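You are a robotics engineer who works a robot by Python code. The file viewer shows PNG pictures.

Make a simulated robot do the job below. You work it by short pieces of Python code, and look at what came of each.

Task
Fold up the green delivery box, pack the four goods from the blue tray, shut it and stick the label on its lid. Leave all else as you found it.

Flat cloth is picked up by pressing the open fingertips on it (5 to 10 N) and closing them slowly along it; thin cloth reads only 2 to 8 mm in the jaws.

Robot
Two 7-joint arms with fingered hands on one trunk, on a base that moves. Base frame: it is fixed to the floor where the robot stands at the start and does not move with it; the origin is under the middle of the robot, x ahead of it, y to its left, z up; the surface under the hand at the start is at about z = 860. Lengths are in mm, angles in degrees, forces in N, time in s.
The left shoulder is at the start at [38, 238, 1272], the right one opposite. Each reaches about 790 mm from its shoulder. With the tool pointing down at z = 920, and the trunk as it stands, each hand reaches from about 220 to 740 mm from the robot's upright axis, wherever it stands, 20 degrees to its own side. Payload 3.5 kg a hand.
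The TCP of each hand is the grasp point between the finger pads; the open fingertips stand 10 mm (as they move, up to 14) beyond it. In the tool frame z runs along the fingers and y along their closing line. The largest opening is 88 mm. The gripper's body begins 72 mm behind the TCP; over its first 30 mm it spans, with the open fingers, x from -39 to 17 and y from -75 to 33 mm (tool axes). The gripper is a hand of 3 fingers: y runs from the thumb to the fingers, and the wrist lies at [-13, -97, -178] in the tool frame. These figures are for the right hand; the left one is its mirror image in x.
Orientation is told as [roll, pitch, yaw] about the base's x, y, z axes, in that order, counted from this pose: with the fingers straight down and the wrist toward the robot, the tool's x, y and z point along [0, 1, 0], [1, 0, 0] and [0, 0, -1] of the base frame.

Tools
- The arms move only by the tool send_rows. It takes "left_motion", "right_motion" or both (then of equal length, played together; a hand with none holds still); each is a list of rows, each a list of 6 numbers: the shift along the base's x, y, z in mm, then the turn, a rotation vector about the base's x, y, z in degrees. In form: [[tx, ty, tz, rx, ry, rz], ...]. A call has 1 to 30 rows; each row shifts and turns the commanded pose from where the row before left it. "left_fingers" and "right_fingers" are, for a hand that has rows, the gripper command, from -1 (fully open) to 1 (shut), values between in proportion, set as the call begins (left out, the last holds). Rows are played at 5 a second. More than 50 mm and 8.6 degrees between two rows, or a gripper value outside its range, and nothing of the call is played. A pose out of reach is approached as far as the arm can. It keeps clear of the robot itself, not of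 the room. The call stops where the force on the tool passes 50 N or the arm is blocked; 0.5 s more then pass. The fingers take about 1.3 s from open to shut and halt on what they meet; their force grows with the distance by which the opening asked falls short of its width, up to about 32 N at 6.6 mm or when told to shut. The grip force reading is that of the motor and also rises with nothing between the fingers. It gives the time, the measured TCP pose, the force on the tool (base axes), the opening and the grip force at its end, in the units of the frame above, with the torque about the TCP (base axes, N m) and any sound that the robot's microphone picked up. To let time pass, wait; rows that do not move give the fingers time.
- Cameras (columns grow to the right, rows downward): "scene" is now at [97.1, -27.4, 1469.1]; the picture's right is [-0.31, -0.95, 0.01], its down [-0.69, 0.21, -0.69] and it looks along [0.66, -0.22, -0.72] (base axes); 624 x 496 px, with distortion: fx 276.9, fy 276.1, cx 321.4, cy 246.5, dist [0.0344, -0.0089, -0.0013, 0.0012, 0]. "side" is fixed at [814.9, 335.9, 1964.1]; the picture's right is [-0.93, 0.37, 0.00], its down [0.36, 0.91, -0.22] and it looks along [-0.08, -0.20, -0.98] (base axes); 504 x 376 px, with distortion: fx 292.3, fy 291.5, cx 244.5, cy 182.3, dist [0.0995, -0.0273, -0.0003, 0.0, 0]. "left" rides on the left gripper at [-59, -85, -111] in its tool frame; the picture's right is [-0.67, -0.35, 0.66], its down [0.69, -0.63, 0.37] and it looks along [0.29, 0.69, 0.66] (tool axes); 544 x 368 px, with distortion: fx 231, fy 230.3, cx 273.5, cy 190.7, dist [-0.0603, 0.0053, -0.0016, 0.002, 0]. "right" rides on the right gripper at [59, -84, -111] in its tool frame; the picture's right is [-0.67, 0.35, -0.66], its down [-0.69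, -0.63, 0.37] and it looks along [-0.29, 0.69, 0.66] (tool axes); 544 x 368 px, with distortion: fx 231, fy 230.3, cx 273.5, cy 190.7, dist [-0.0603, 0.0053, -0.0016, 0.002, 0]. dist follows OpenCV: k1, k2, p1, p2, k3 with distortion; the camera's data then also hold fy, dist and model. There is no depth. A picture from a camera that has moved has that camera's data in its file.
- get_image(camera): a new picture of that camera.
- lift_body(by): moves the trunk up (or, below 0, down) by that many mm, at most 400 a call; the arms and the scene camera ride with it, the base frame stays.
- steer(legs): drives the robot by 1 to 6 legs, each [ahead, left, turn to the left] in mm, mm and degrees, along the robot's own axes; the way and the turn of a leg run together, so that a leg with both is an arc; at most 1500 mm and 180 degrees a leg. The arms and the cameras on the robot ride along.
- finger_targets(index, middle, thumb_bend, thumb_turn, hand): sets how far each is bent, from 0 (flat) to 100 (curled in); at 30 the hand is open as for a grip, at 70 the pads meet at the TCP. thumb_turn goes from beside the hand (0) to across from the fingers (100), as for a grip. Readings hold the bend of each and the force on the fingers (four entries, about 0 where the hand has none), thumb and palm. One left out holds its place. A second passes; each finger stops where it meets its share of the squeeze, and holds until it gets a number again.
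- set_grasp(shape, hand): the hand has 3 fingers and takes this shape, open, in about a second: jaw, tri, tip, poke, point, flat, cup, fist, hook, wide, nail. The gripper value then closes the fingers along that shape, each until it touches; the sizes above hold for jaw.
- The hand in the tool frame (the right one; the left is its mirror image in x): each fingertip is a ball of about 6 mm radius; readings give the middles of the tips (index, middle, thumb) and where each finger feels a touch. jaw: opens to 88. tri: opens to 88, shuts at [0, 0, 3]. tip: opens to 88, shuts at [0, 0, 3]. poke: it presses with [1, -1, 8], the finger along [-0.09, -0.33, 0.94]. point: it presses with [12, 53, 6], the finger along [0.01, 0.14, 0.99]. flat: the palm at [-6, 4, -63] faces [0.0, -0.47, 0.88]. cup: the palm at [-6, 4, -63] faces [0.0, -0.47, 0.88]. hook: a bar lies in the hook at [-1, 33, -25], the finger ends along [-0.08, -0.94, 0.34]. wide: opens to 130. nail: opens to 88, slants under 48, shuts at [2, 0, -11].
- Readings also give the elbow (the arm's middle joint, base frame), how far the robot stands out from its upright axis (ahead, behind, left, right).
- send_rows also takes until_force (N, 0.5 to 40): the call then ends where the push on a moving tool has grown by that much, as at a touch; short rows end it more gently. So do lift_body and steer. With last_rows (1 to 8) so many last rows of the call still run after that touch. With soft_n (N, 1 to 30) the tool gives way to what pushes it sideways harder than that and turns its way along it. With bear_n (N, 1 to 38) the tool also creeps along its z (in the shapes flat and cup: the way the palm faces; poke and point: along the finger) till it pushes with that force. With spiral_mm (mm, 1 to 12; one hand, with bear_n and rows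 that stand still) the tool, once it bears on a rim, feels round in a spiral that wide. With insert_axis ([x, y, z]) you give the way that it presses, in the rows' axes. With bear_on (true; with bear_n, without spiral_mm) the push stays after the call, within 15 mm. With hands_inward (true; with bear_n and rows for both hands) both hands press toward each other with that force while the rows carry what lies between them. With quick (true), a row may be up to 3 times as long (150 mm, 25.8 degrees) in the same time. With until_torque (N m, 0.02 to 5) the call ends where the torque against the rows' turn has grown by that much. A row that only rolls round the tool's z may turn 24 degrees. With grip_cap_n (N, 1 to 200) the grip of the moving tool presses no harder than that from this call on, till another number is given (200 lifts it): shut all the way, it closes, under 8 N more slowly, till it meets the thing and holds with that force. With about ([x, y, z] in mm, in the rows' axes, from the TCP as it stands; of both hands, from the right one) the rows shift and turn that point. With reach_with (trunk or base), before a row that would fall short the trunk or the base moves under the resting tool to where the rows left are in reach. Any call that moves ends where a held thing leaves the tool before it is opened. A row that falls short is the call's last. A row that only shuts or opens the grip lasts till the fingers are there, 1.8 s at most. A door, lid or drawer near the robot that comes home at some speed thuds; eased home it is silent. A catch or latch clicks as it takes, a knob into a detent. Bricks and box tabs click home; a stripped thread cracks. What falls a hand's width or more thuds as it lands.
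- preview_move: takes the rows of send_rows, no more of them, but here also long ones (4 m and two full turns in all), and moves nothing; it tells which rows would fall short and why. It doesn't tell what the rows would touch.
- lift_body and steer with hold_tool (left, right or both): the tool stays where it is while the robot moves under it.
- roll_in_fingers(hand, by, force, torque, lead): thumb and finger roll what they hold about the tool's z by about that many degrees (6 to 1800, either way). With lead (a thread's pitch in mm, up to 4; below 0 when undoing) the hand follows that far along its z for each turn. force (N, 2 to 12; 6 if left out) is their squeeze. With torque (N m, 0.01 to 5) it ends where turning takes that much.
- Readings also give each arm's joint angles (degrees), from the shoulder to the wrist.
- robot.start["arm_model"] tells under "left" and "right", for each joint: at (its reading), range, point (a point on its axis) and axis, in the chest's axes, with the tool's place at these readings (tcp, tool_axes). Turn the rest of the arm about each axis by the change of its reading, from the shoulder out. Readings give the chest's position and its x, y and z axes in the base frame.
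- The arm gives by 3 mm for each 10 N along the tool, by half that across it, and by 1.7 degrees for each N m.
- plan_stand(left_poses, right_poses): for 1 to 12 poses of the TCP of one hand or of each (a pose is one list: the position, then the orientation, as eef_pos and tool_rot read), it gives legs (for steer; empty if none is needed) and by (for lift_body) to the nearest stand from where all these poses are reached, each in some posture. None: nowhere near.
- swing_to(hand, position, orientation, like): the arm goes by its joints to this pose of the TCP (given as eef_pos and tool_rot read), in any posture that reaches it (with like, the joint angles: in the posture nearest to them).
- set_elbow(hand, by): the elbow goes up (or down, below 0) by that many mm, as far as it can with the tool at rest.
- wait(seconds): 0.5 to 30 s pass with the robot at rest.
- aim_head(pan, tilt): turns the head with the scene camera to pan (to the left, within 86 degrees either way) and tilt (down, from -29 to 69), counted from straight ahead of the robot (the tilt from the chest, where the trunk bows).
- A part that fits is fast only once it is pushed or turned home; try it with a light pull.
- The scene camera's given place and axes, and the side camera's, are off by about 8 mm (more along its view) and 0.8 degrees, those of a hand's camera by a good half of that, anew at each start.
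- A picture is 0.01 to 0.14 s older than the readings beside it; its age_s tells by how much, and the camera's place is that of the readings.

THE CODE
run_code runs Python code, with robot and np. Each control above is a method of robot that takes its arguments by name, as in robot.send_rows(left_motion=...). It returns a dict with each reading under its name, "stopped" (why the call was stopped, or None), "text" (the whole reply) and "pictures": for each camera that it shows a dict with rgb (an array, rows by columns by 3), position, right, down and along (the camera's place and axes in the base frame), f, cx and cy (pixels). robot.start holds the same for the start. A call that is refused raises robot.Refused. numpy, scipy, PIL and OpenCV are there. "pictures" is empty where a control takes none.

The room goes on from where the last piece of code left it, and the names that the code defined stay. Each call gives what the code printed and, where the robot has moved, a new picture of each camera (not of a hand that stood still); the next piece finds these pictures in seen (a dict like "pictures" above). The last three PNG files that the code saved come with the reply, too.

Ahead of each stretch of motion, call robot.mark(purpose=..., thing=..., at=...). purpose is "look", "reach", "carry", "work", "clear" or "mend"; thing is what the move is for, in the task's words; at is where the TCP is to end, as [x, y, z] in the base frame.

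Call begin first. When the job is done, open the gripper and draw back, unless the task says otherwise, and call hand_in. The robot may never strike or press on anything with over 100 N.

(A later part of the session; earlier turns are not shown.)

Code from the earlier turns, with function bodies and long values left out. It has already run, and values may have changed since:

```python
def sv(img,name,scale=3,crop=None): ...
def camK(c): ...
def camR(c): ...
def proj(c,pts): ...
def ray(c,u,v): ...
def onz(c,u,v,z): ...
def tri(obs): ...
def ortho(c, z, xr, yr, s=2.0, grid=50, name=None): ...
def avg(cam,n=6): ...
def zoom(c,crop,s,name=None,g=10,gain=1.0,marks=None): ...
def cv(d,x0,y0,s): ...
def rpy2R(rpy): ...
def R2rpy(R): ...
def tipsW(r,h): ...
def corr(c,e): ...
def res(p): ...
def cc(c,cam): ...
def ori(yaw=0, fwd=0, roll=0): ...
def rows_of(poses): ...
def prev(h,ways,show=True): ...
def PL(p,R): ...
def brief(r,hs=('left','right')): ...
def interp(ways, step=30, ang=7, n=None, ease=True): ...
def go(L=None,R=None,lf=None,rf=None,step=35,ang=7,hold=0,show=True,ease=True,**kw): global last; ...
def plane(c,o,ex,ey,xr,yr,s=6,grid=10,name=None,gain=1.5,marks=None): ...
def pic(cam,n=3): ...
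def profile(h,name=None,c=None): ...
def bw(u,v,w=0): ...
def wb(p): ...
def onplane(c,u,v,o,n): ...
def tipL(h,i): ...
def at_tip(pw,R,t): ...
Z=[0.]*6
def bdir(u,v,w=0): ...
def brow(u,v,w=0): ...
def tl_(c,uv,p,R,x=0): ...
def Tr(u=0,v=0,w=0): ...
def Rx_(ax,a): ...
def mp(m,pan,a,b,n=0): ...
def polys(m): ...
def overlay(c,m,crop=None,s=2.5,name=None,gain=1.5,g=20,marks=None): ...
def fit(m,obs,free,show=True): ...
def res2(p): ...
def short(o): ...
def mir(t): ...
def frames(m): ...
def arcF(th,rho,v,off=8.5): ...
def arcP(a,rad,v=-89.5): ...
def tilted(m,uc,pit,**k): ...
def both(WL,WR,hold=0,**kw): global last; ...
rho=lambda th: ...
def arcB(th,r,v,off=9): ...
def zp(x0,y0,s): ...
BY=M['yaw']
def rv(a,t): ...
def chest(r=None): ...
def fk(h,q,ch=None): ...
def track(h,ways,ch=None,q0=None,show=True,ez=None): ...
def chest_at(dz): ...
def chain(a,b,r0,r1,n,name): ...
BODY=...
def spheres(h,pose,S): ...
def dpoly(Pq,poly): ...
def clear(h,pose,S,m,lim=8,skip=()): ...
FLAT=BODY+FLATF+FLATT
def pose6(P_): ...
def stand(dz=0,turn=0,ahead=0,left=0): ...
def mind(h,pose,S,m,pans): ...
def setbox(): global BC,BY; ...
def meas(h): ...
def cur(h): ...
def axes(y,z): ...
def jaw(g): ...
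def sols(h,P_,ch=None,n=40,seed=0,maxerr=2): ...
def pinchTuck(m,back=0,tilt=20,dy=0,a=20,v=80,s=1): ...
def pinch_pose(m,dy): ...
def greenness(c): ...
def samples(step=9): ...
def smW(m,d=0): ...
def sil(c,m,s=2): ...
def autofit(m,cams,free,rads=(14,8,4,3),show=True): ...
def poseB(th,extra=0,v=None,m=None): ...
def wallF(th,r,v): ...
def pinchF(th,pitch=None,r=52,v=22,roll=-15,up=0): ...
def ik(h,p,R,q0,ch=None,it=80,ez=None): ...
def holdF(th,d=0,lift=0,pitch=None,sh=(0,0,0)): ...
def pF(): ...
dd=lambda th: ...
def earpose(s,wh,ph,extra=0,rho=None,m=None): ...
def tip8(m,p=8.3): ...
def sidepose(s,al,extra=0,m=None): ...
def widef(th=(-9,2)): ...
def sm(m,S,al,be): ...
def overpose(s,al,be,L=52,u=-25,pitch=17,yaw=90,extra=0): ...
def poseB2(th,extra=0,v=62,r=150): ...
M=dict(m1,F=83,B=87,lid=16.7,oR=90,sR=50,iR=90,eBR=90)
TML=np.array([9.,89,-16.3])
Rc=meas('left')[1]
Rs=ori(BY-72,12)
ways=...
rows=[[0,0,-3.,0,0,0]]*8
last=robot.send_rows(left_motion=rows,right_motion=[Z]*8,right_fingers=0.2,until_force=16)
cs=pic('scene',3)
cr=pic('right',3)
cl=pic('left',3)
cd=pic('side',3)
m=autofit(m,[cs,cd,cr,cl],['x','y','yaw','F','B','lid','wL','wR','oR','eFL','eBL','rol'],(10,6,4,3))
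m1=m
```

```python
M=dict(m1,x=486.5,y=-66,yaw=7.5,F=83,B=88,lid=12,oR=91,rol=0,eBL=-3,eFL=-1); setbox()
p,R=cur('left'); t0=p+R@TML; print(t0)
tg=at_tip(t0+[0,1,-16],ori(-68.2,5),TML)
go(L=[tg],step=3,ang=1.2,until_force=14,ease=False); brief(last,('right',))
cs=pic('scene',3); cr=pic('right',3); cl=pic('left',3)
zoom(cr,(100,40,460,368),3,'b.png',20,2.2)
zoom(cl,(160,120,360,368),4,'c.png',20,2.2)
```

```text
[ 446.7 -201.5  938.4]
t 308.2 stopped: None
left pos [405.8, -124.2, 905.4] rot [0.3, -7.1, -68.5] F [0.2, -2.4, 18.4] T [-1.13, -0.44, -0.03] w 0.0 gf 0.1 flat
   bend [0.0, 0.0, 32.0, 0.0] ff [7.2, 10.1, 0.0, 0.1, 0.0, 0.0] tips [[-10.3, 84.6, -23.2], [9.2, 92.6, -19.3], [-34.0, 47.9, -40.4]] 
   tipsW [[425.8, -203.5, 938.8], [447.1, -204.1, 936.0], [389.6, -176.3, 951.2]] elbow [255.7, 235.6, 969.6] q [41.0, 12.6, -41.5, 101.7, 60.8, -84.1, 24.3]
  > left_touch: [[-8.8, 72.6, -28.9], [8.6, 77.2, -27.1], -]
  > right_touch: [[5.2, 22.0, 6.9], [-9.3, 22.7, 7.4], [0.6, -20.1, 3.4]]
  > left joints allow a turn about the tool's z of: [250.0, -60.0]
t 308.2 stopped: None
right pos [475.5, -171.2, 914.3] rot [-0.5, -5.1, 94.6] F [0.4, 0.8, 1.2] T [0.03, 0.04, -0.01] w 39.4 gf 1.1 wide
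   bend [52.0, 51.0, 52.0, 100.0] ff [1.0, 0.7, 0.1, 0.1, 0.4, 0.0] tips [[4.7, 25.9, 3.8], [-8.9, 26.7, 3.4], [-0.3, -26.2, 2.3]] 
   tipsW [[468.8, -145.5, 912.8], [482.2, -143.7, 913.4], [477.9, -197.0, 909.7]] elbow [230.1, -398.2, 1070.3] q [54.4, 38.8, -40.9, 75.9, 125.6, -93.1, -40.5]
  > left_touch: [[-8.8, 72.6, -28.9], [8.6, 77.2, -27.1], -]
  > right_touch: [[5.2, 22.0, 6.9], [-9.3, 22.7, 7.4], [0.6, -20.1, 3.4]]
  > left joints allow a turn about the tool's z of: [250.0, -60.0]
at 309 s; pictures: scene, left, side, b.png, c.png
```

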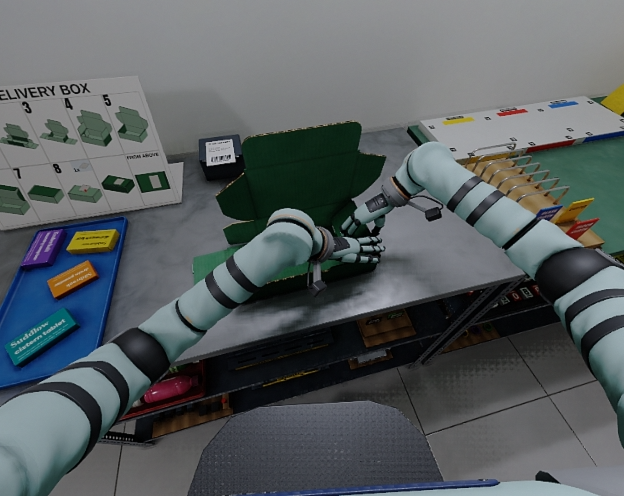

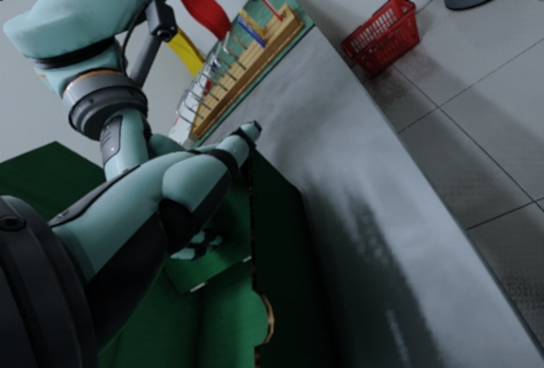

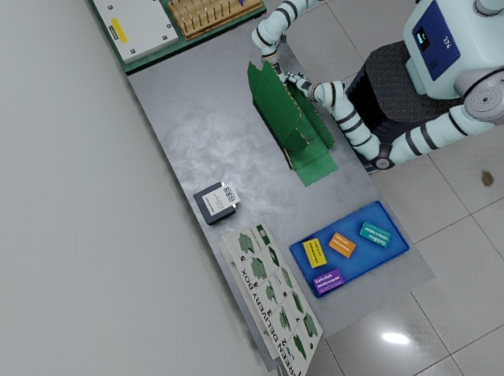

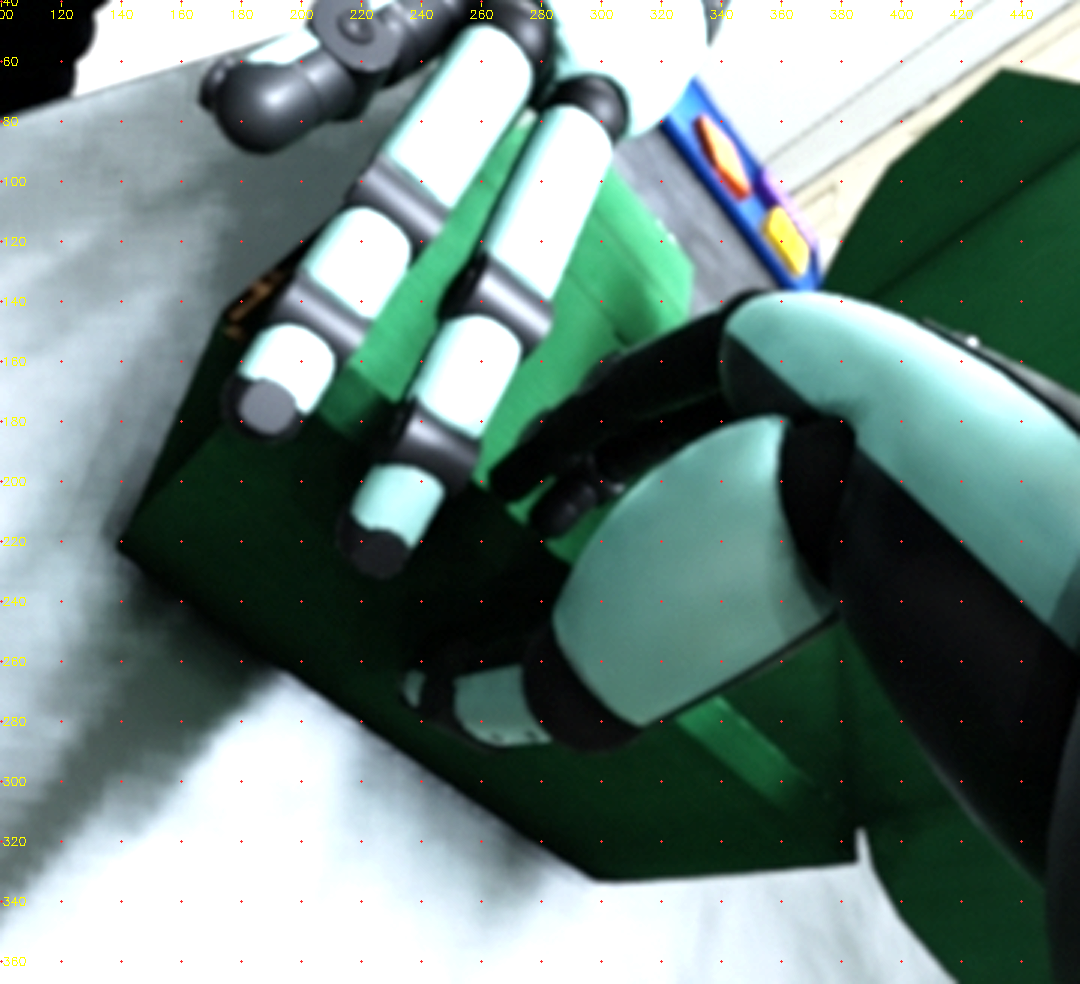

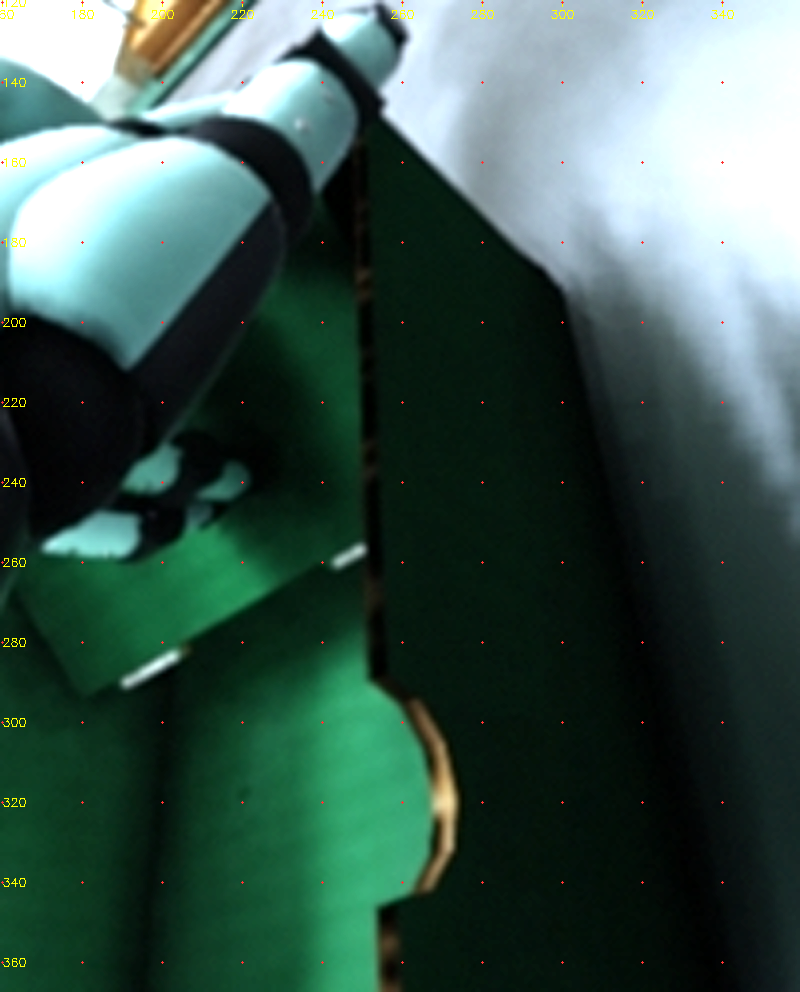

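```python
robot.mark(purpose='work',thing='right inner wall of the green delivery box',at=[478.,-186.,906.])
go(R=[(np.array([478.,-186,906]),ori(97.5,3))],rf=1,step=6,ang=2,hold=3,ease=False); brief(last,('left',))
cs=pic('scene',3); cr=pic('right',3); cl=pic('left',3)
zoom(cr,(100,40,460,368),3,'b.png',20,2.2)
zoom(cl,(160,120,360,368),4,'c.png',20,2.2)
```

```text
t 309.8 stopped: stopped in row 4 (right hand): the held thing left the tool; the commanded pose is now the measured one
right pos [479.2, -180.6, 907.5] rot [0.0, -3.7, 96.8] F [1.3, 3.7, 3.5] T [0.1, -0.01, -0.04] w 37.1 gf 5.3 wide
   bend [52.0, 52.0, 55.0, 100.0] ff [4.2, 1.6, 0.0, 0.1, 1.0, 0.0] tips [[5.0, 25.8, 2.7], [-8.6, 24.9, 2.6], [0.4, -18.8, 1.0]] 
   tipsW [[471.2, -155.5, 906.5], [484.8, -154.7, 906.5], [481.0, -199.2, 905.3]] elbow [237.6, -394.2, 1073.4] q [55.6, 38.4, -41.7, 72.8, 126.9, -96.1, -42.4]
  > left_touch: [[-5.2, 72.1, -18.0], [8.0, 73.4, -23.5], -]
  > right_touch: [[5.2, 22.6, 4.2], [-7.7, 22.0, 6.3], [0.2, -14.2, 1.8]]
  > right joints allow a turn about the tool's z of: [150.0, -190.0]
  > stopped in row 4 (right hand): the held thing left the tool; the commanded pose is now the measured one
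t 309.8 stopped: stopped in row 4 (right hand): the held thing left the tool; the commanded pose is now the measured one
left pos [406.0, -127.0, 909.1] rot [0.5, -8.3, -69.1] F [0.2, -3.9, 7.7] T [-0.33, -0.23, -0.11] w 80.6 gf 0.1 flat
   bend [5.0, 3.0, 32.0, 0.0] ff [1.4, 7.9, 0.1, 0.0, 0.1, 0.0] tips [[-6.6, 77.3, -17.7], [7.2, 86.1, -13.2], [-34.0, 47.9, -40.4]] 
   tipsW [[426.1, -198.5, 937.7], [442.3, -202.3, 934.7], [388.8, -178.1, 955.7]] elbow [255.7, 230.1, 970.5] q [40.9, 12.5, -41.3, 102.1, 60.7, -83.0, 23.3]
  > left_touch: [[-5.2, 72.1, -18.0], [8.0, 73.4, -23.5], -]
  > right_touch: [[5.2, 22.6, 4.2], [-7.7, 22.0, 6.3], [0.2, -14.2, 1.8]]
  > right joints allow a turn about the tool's z of: [150.0, -190.0]
  > stopped in row 4 (right hand): the held thing left the tool; the commanded pose is now the measured one
at 310 s; pictures: scene, right, left, side, b.png, c.png
```

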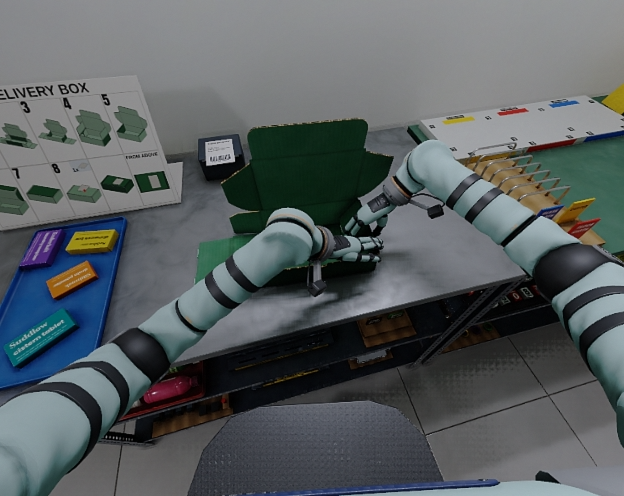

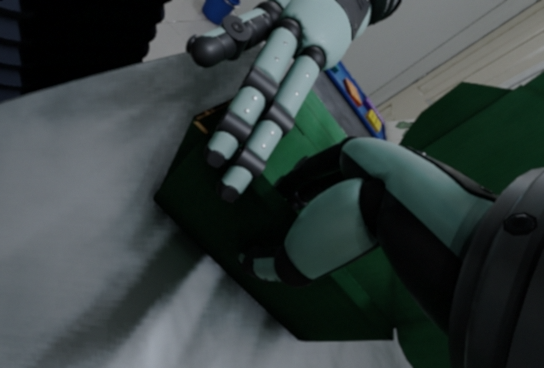

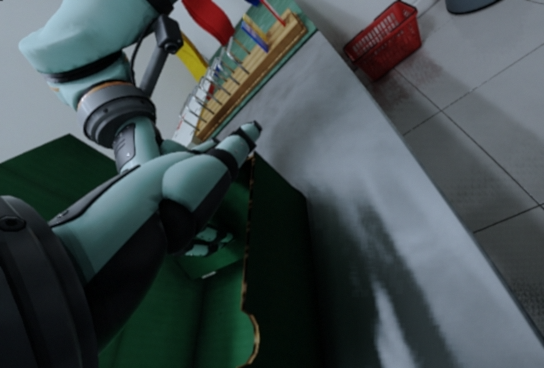

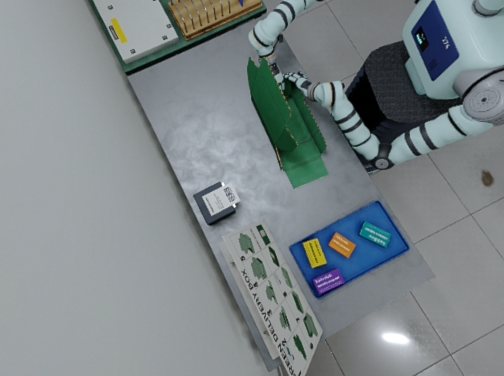

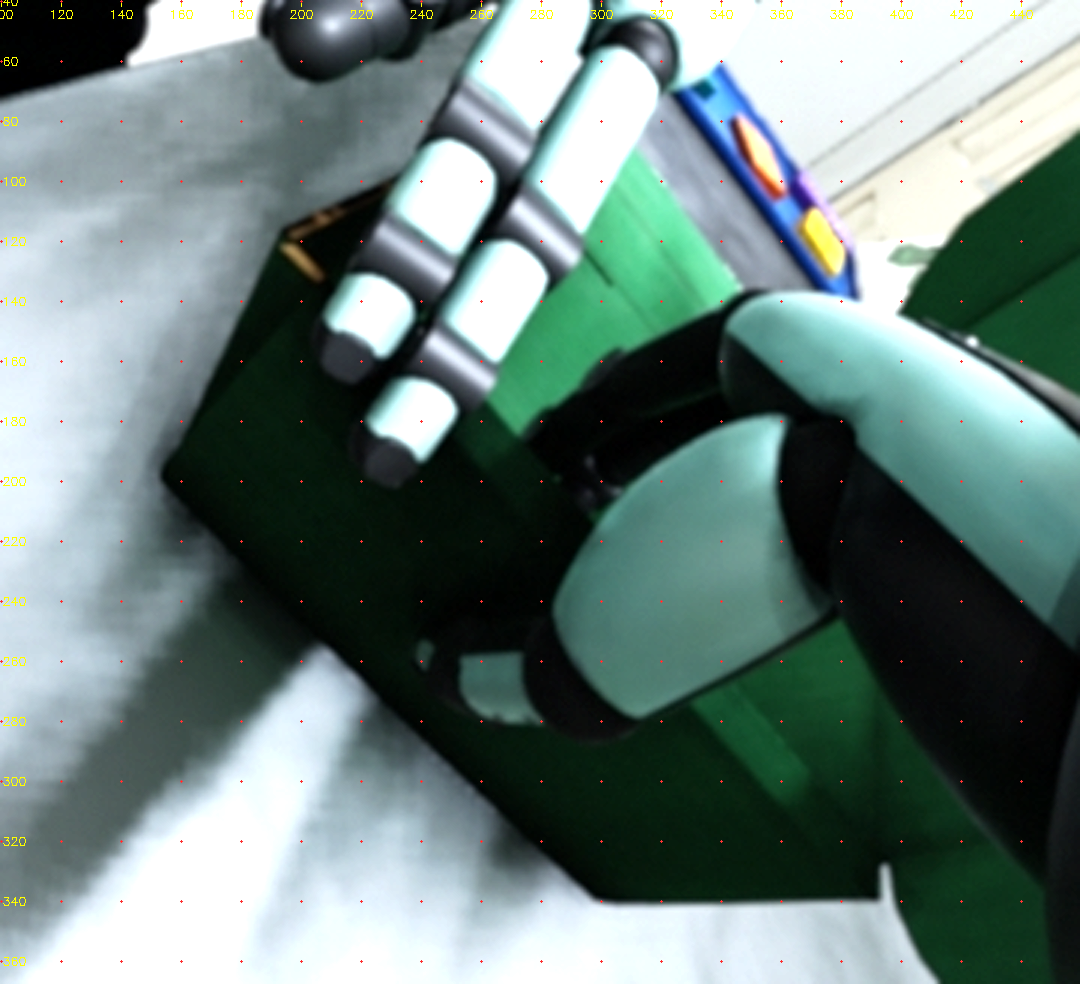

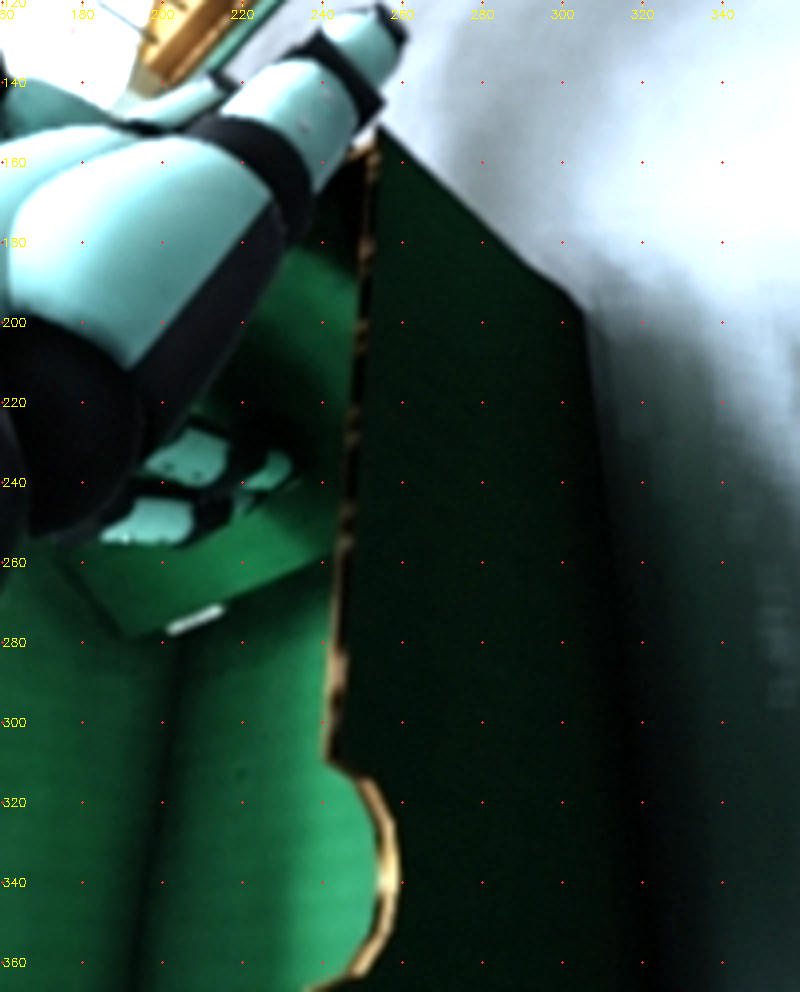

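```python
cd=pic('side',3); cs=pic('scene',5); cr=pic('right',5); cl=pic('left',5)
m=dict(M,x=490,y=-66,yaw=0,sR=70,iR=70)
m=autofit(m,[cs,cd,cr,cl],['x','y','yaw','F','B','lid','wL','wR','oR','eFL','eBL'],(12,8,5,3))
overlay(cs,m,(180,110,420,320),4.5,'a.png',2.0)
overlay(cr,m,(100,40,460,368),3,'b.png',2.2)
overlay(cl,m,(160,120,360,368),4,'c.png',2.2)
m1=m; print(last['text'])
```

```text
{'x': 493.8, 'y': -70.6, 'yaw': 0.4, 'F': 85.1, 'B': 82.4, 'lid': 16.8, 'wL': 23.0, 'wR': 0.2, 'oR': 97.6, 'eFL': 2.3, 'eBL': 0.3} n 483 med 0.67
clock: 309.8
left_eef_pos: [406.0, -127.0, 909.1]
left_tool_rot: [0.5, -8.3, -69.1]
left_ft_force: [0.2, -3.9, 7.7]
left_torque: [-0.33, -0.23, -0.11]
left_gripper_width: 80.6
left_gripper_force: 0.1
left_shape: flat
left_bend: [5.0, 3.0, 32.0, 0.0]
left_finger forces: [1.4, 7.9, 0.1, 0.0, 0.1, 0.0]
left_fingertips: [[-6.6, 77.3, -17.7], [7.2, 86.1, -13.2], [-34.0, 47.9, -40.4]]
left_touch: [[-5.2, 72.1, -18.0], [8.0, 73.4, -23.5], -]
left_joint angles: [40.9, 12.5, -41.3, 102.1, 60.7, -83.0, 23.3]
left_elbow: [255.7, 230.1, 970.5]
right_eef_pos: [479.2, -180.6, 907.5]
right_tool_rot: [0.0, -3.7, 96.8]
right_ft_force: [1.3, 3.7, 3.5]
right_torque: [0.1, -0.01, -0.04]
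right_gripper_width: 37.1
right_gripper_force: 5.3
right_shape: wide
right_bend: [52.0, 52.0, 55.0, 100.0]
right_finger forces: [4.2, 1.6, 0.0, 0.1, 1.0, 0.0]
right_fingertips: [[5.0, 25.8, 2.7], [-8.6, 24.9, 2.6], [0.4, -18.8, 1.0]]
right_touch: [[5.2, 22.6, 4.2], [-7.7, 22.0, 6.3], [0.2, -14.2, 1.8]]
right_joint angles: [55.6, 38.4, -41.7, 72.8, 126.9, -96.1, -42.4]
right_elbow: [237.6, -394.2, 1073.4]
right joints allow a turn about the tool's z of: [150.0, -190.0]
trunk travel left (down, up): [-278.0, 176.0]
robot x, y, heading: [-12.2, 0.9, -6.5]
stands out: [607.0, 243.0, 323.0, 446.0]
chest position: [-13.7, 2.7, 1201.3]
chest axes: [[0.9898, -0.1132, -0.087], [0.1137, 0.9935, 0.0009], [0.0864, -0.0108, 0.9962]]
head pan, tilt: [-3.0, 48.1]
stopped in row 4 (right hand): the held thing left the tool; the commanded pose is now the measured one
at 310 s; pictures: a.png, b.png, c.png
```

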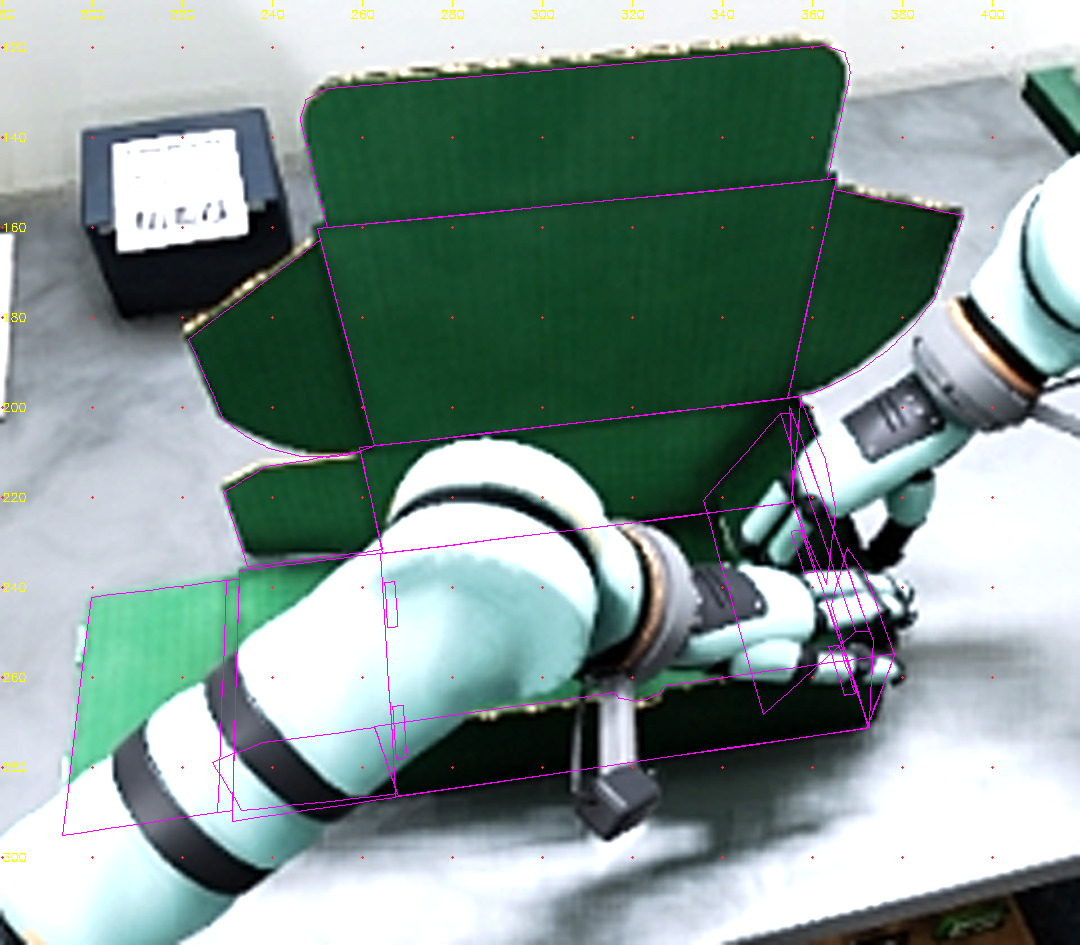

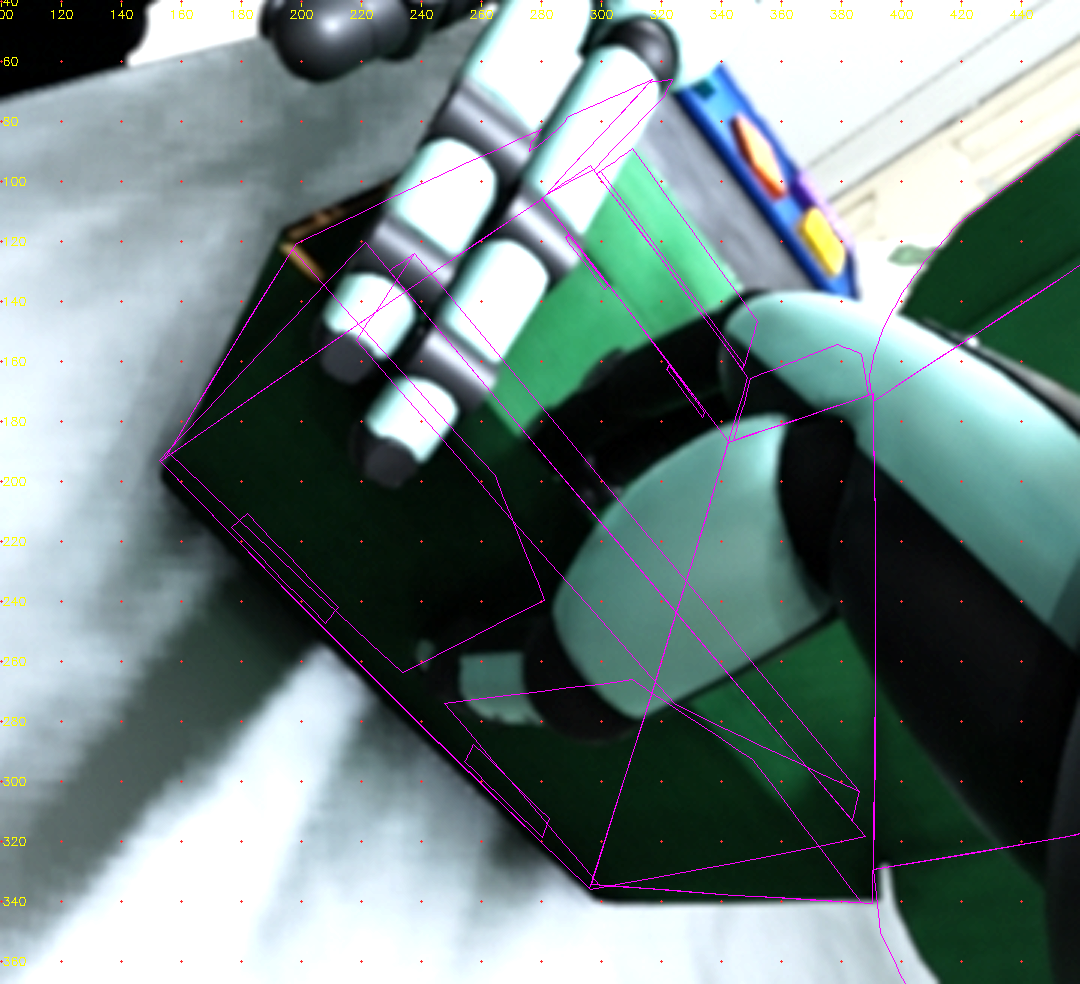

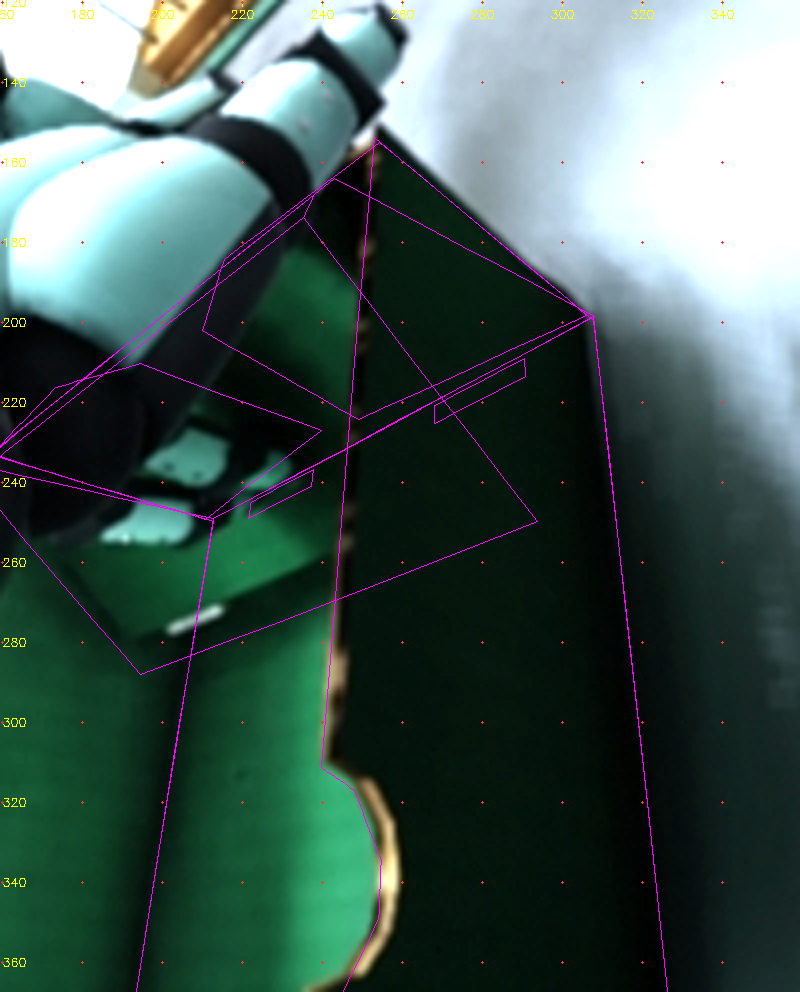

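```python
M=dict(m1,x=492.5,F=84,B=84.5,lid=14.7,oR=90,sR=90,iR=55); setbox()
pl,Rl=meas('left'); pr,Rr=meas('right')
WL=[(pl+np.array([0,0,-2.5*min(i+1,3)]),Rl) for i in range(5)]
WR=interp([(pr,Rr),(np.array([481.,-186,900]),ori(92,3))],n=5,ease=False)[1:]
a=dict(left_motion=rows_of([(pl,Rl)]+WL)+[Z]*3,right_motion=rows_of([(pr,Rr)]+WR)+[Z]*3)
last=robot.send_rows(**a,right_fingers=1); brief(last)
cs=pic('scene',3); cr=pic('right',3); cl=pic('left',3)
zoom(cr,(100,40,460,368),3,'b.png',20,2.2)
zoom(cl,(160,120,360,368),4,'c.png',20,2.2)
```

```text
t 311.6 stopped: stopped in row 6 (right hand): the held thing left the tool; the commanded pose is now the measured one
left pos [407.1, -131.0, 908.1] rot [0.9, -9.9, -69.4] F [-0.7, -2.8, 4.2] T [-0.14, -0.15, -0.1] w 0.0 gf 0.0 flat
   bend [0.0, 3.0, 32.0, 0.0] ff [0.0, 5.0, 0.0, 0.1, 0.0, 0.1] tips [[-9.7, 81.7, -22.2], [8.5, 85.8, -12.6], [-34.0, 47.9, -40.4]] 
   tipsW [[424.7, -206.3, 943.9], [443.8, -205.1, 935.4], [388.9, -180.9, 955.6]] elbow [253.2, 233.8, 967.7] q [40.2, 12.5, -41.5, 102.3, 59.3, -80.6, 21.7]
right pos [481.4, -183.1, 905.7] rot [-0.2, -3.6, 93.1] F [-2.5, 3.8, 3.8] T [0.13, -0.02, 0.05] w 35.8 gf 5.3 wide
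   bend [52.0, 52.0, 55.0, 100.0] ff [3.8, 1.6, 0.1, 0.1, 0.0, 0.1] tips [[5.0, 25.8, 2.7], [-8.9, 26.6, 2.5], [0.4, -18.8, 1.0]] 
   tipsW [[475.0, -157.5, 904.6], [488.9, -156.0, 904.9], [482.0, -201.8, 903.5]] elbow [232.7, -399.7, 1072.1] q [54.5, 39.1, -41.2, 74.3, 124.3, -93.0, -40.6]
  > left_touch: [-, [9.7, 71.8, -21.5], -]
  > right_touch: [[5.8, 22.0, 4.8], [-8.5, 22.0, 5.4], -]
  > left joints allow a turn about the tool's z of: [250.0, -50.0]
  > right joints allow a turn about the tool's z of: [150.0, -190.0]
  > stopped in row 6 (right hand): the held thing left the tool; the commanded pose is now the measured one
at 312 s; pictures: scene, right, left, side, b.png, c.png
```

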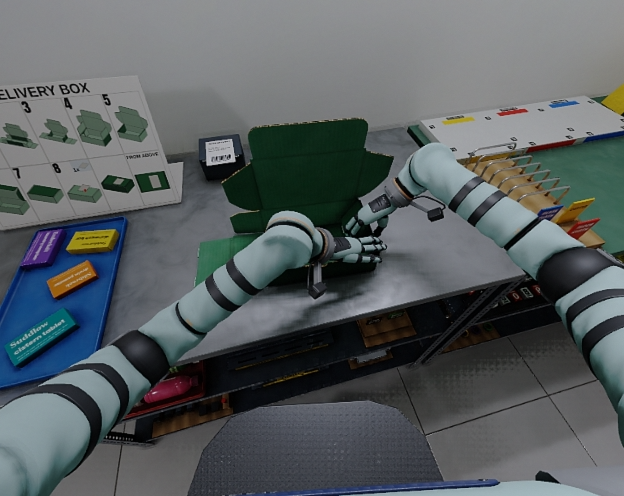

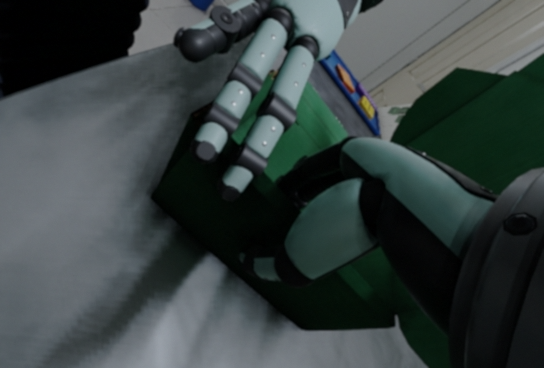

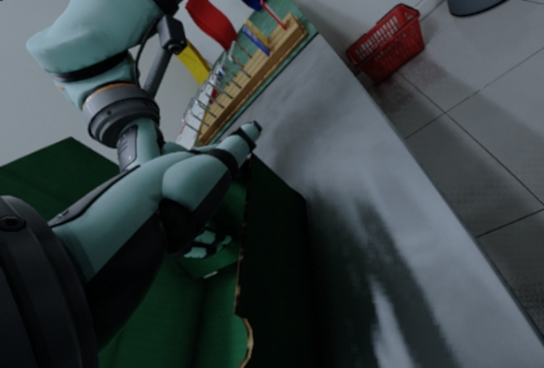

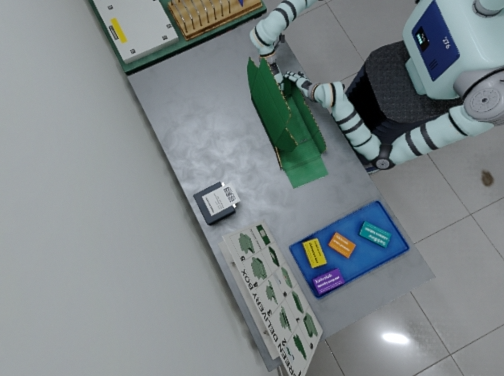

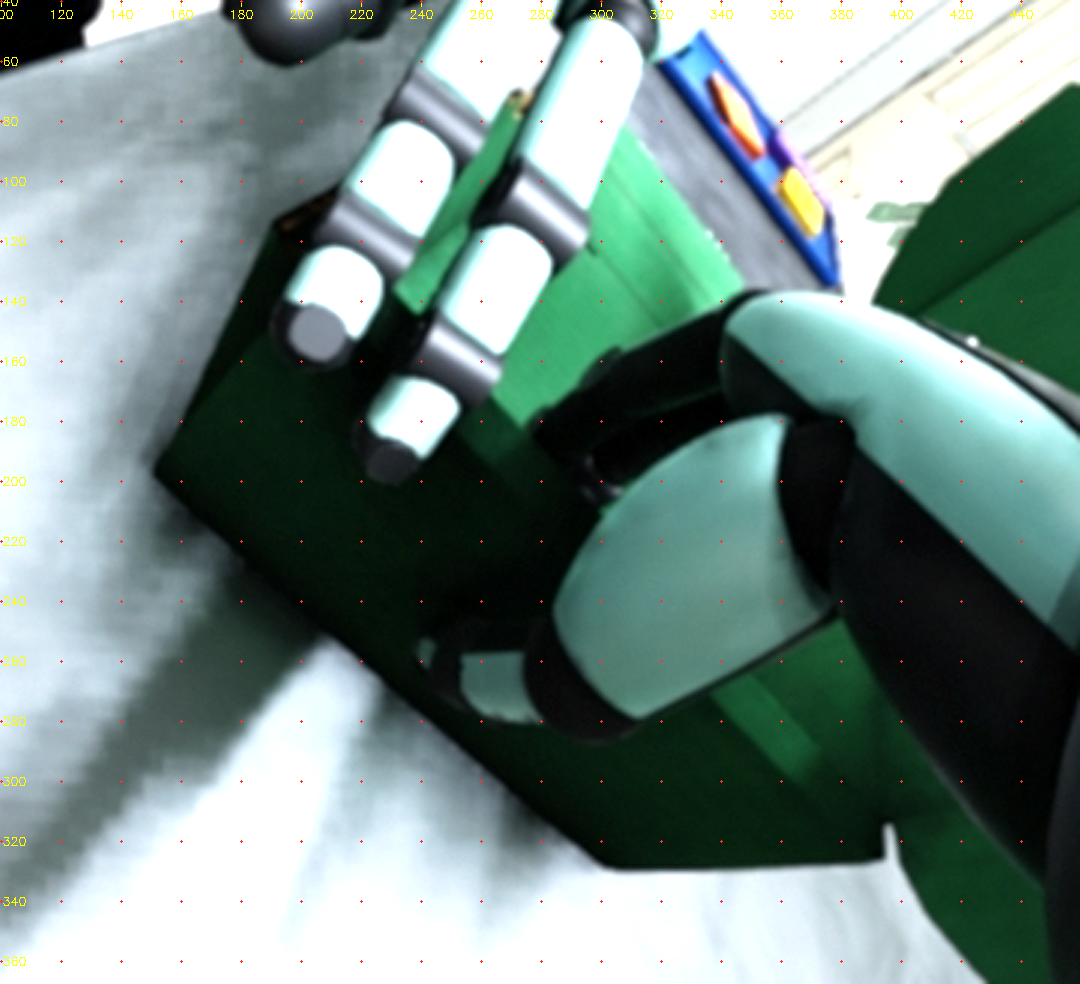

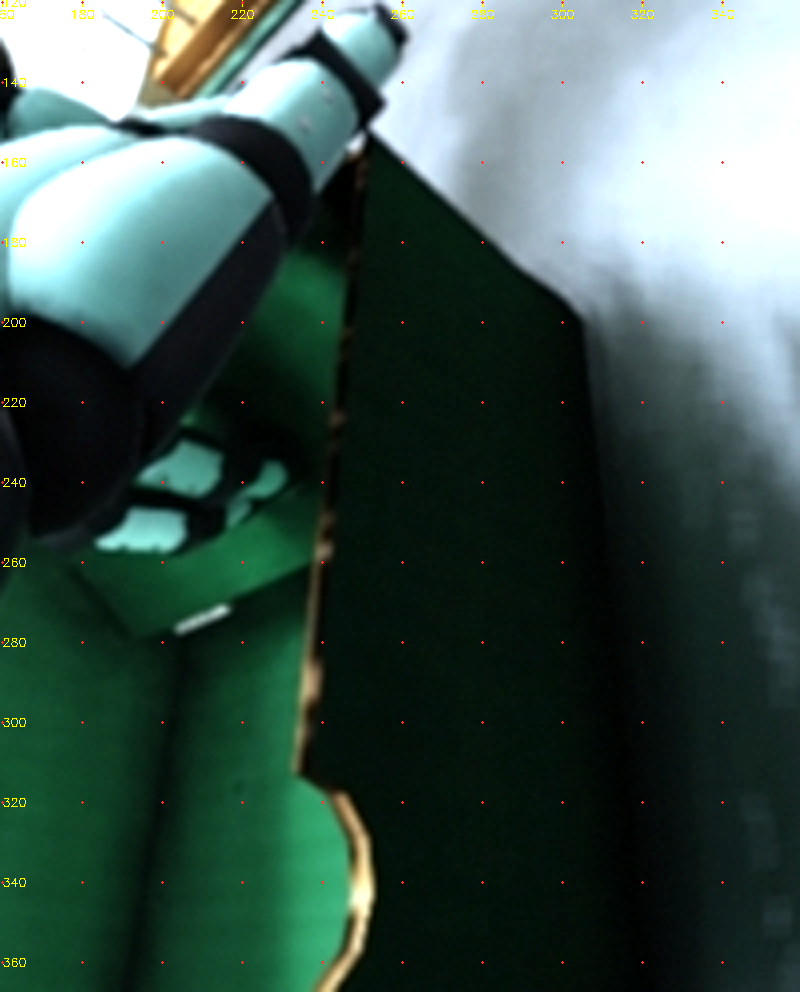

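```python
def wedge(s,g,d=47,u=-8,dv=0):
    # g: angle between the two walls; the tool's z lies on their bisector
    R=ori(BY-s*90,g/2); A=bw(u,s*120+dv,78)
    return (A+R[:,2]*d,R)
P0=wedge(-1,34,47,-8); print(np.round(P0[0]),clear('right',P0,BODY,M,10))
pl,Rl=meas('left'); pr,Rr=meas('right')
WR=interp([(pr,Rr),P0],n=5)[1:]
WL=interp([(pl,Rl),(pl+[0,5,-6],ori(-69.4,7))],n=5)[1:]
last=robot.send_rows(left_motion=rows_of([(pl,Rl)]+WL),right_motion=rows_of([(pr,Rr)]+WR),right_fingers=0.3); brief(last)
cl=pic('left',3); cr=pic('right',3)
zoom(cr,(100,40,460,368),3,'b.png',20,2.2)
zoom(cl,(160,120,360,368),4,'c.png',20,2.2)
```

```text
[ 485. -177.  893.] {'palm-oR': 2, 'palm-sR': 0, 'palm-iR': 1}
t 313.4 stopped: None
left pos [404.7, -124.8, 902.8] rot [-0.2, -6.9, -69.6] F [-0.5, -2.0, 7.8] T [-0.43, -0.28, -0.14] w 80.4 gf 0.0 flat
   bend [0.0, 0.0, 32.0, 0.0] ff [0.0, 7.8, 0.1, 0.0, 0.0, 0.0] tips [[-7.5, 82.4, -23.7], [7.2, 91.3, -18.8], [-34.0, 47.9, -40.4]] 
   tipsW [[425.3, -201.4, 936.3], [442.3, -205.1, 932.4], [387.8, -176.6, 948.8]] elbow [259.0, 239.0, 975.1] q [41.2, 12.9, -41.7, 101.1, 62.1, -83.2, 22.8]
right pos [485.4, -178.7, 889.6] rot [0.1, -16.8, 89.9] F [-0.6, 0.6, 1.9] T [0.0, 0.01, -0.01] w 45.7 gf 0.0 wide
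   bend [49.0, 49.0, 50.0, 100.0] ff [0.6, 0.8, 0.0, 0.1, 0.0, 0.0] tips [[5.5, 28.7, 2.9], [-9.5, 28.8, 2.9], [0.4, -29.1, 2.2]] 
   tipsW [[479.9, -150.4, 895.1], [494.9, -150.3, 895.1], [484.9, -205.9, 879.1]] elbow [217.5, -391.4, 1043.0] q [48.9, 36.0, -34.8, 67.9, 130.7, -90.3, -50.4]
  > left_touch: [-, [8.6, 75.3, -29.8], -]
  > right_touch: [[4.7, 23.9, 5.7], [-9.3, 24.4, 4.7], -]
  > left joints allow a turn about the tool's z of: [250.0, -60.0]
  > right joints allow a turn about the tool's z of: [160.0, -180.0]
at 313 s; pictures: scene, right, left, side, b.png, c.png
```

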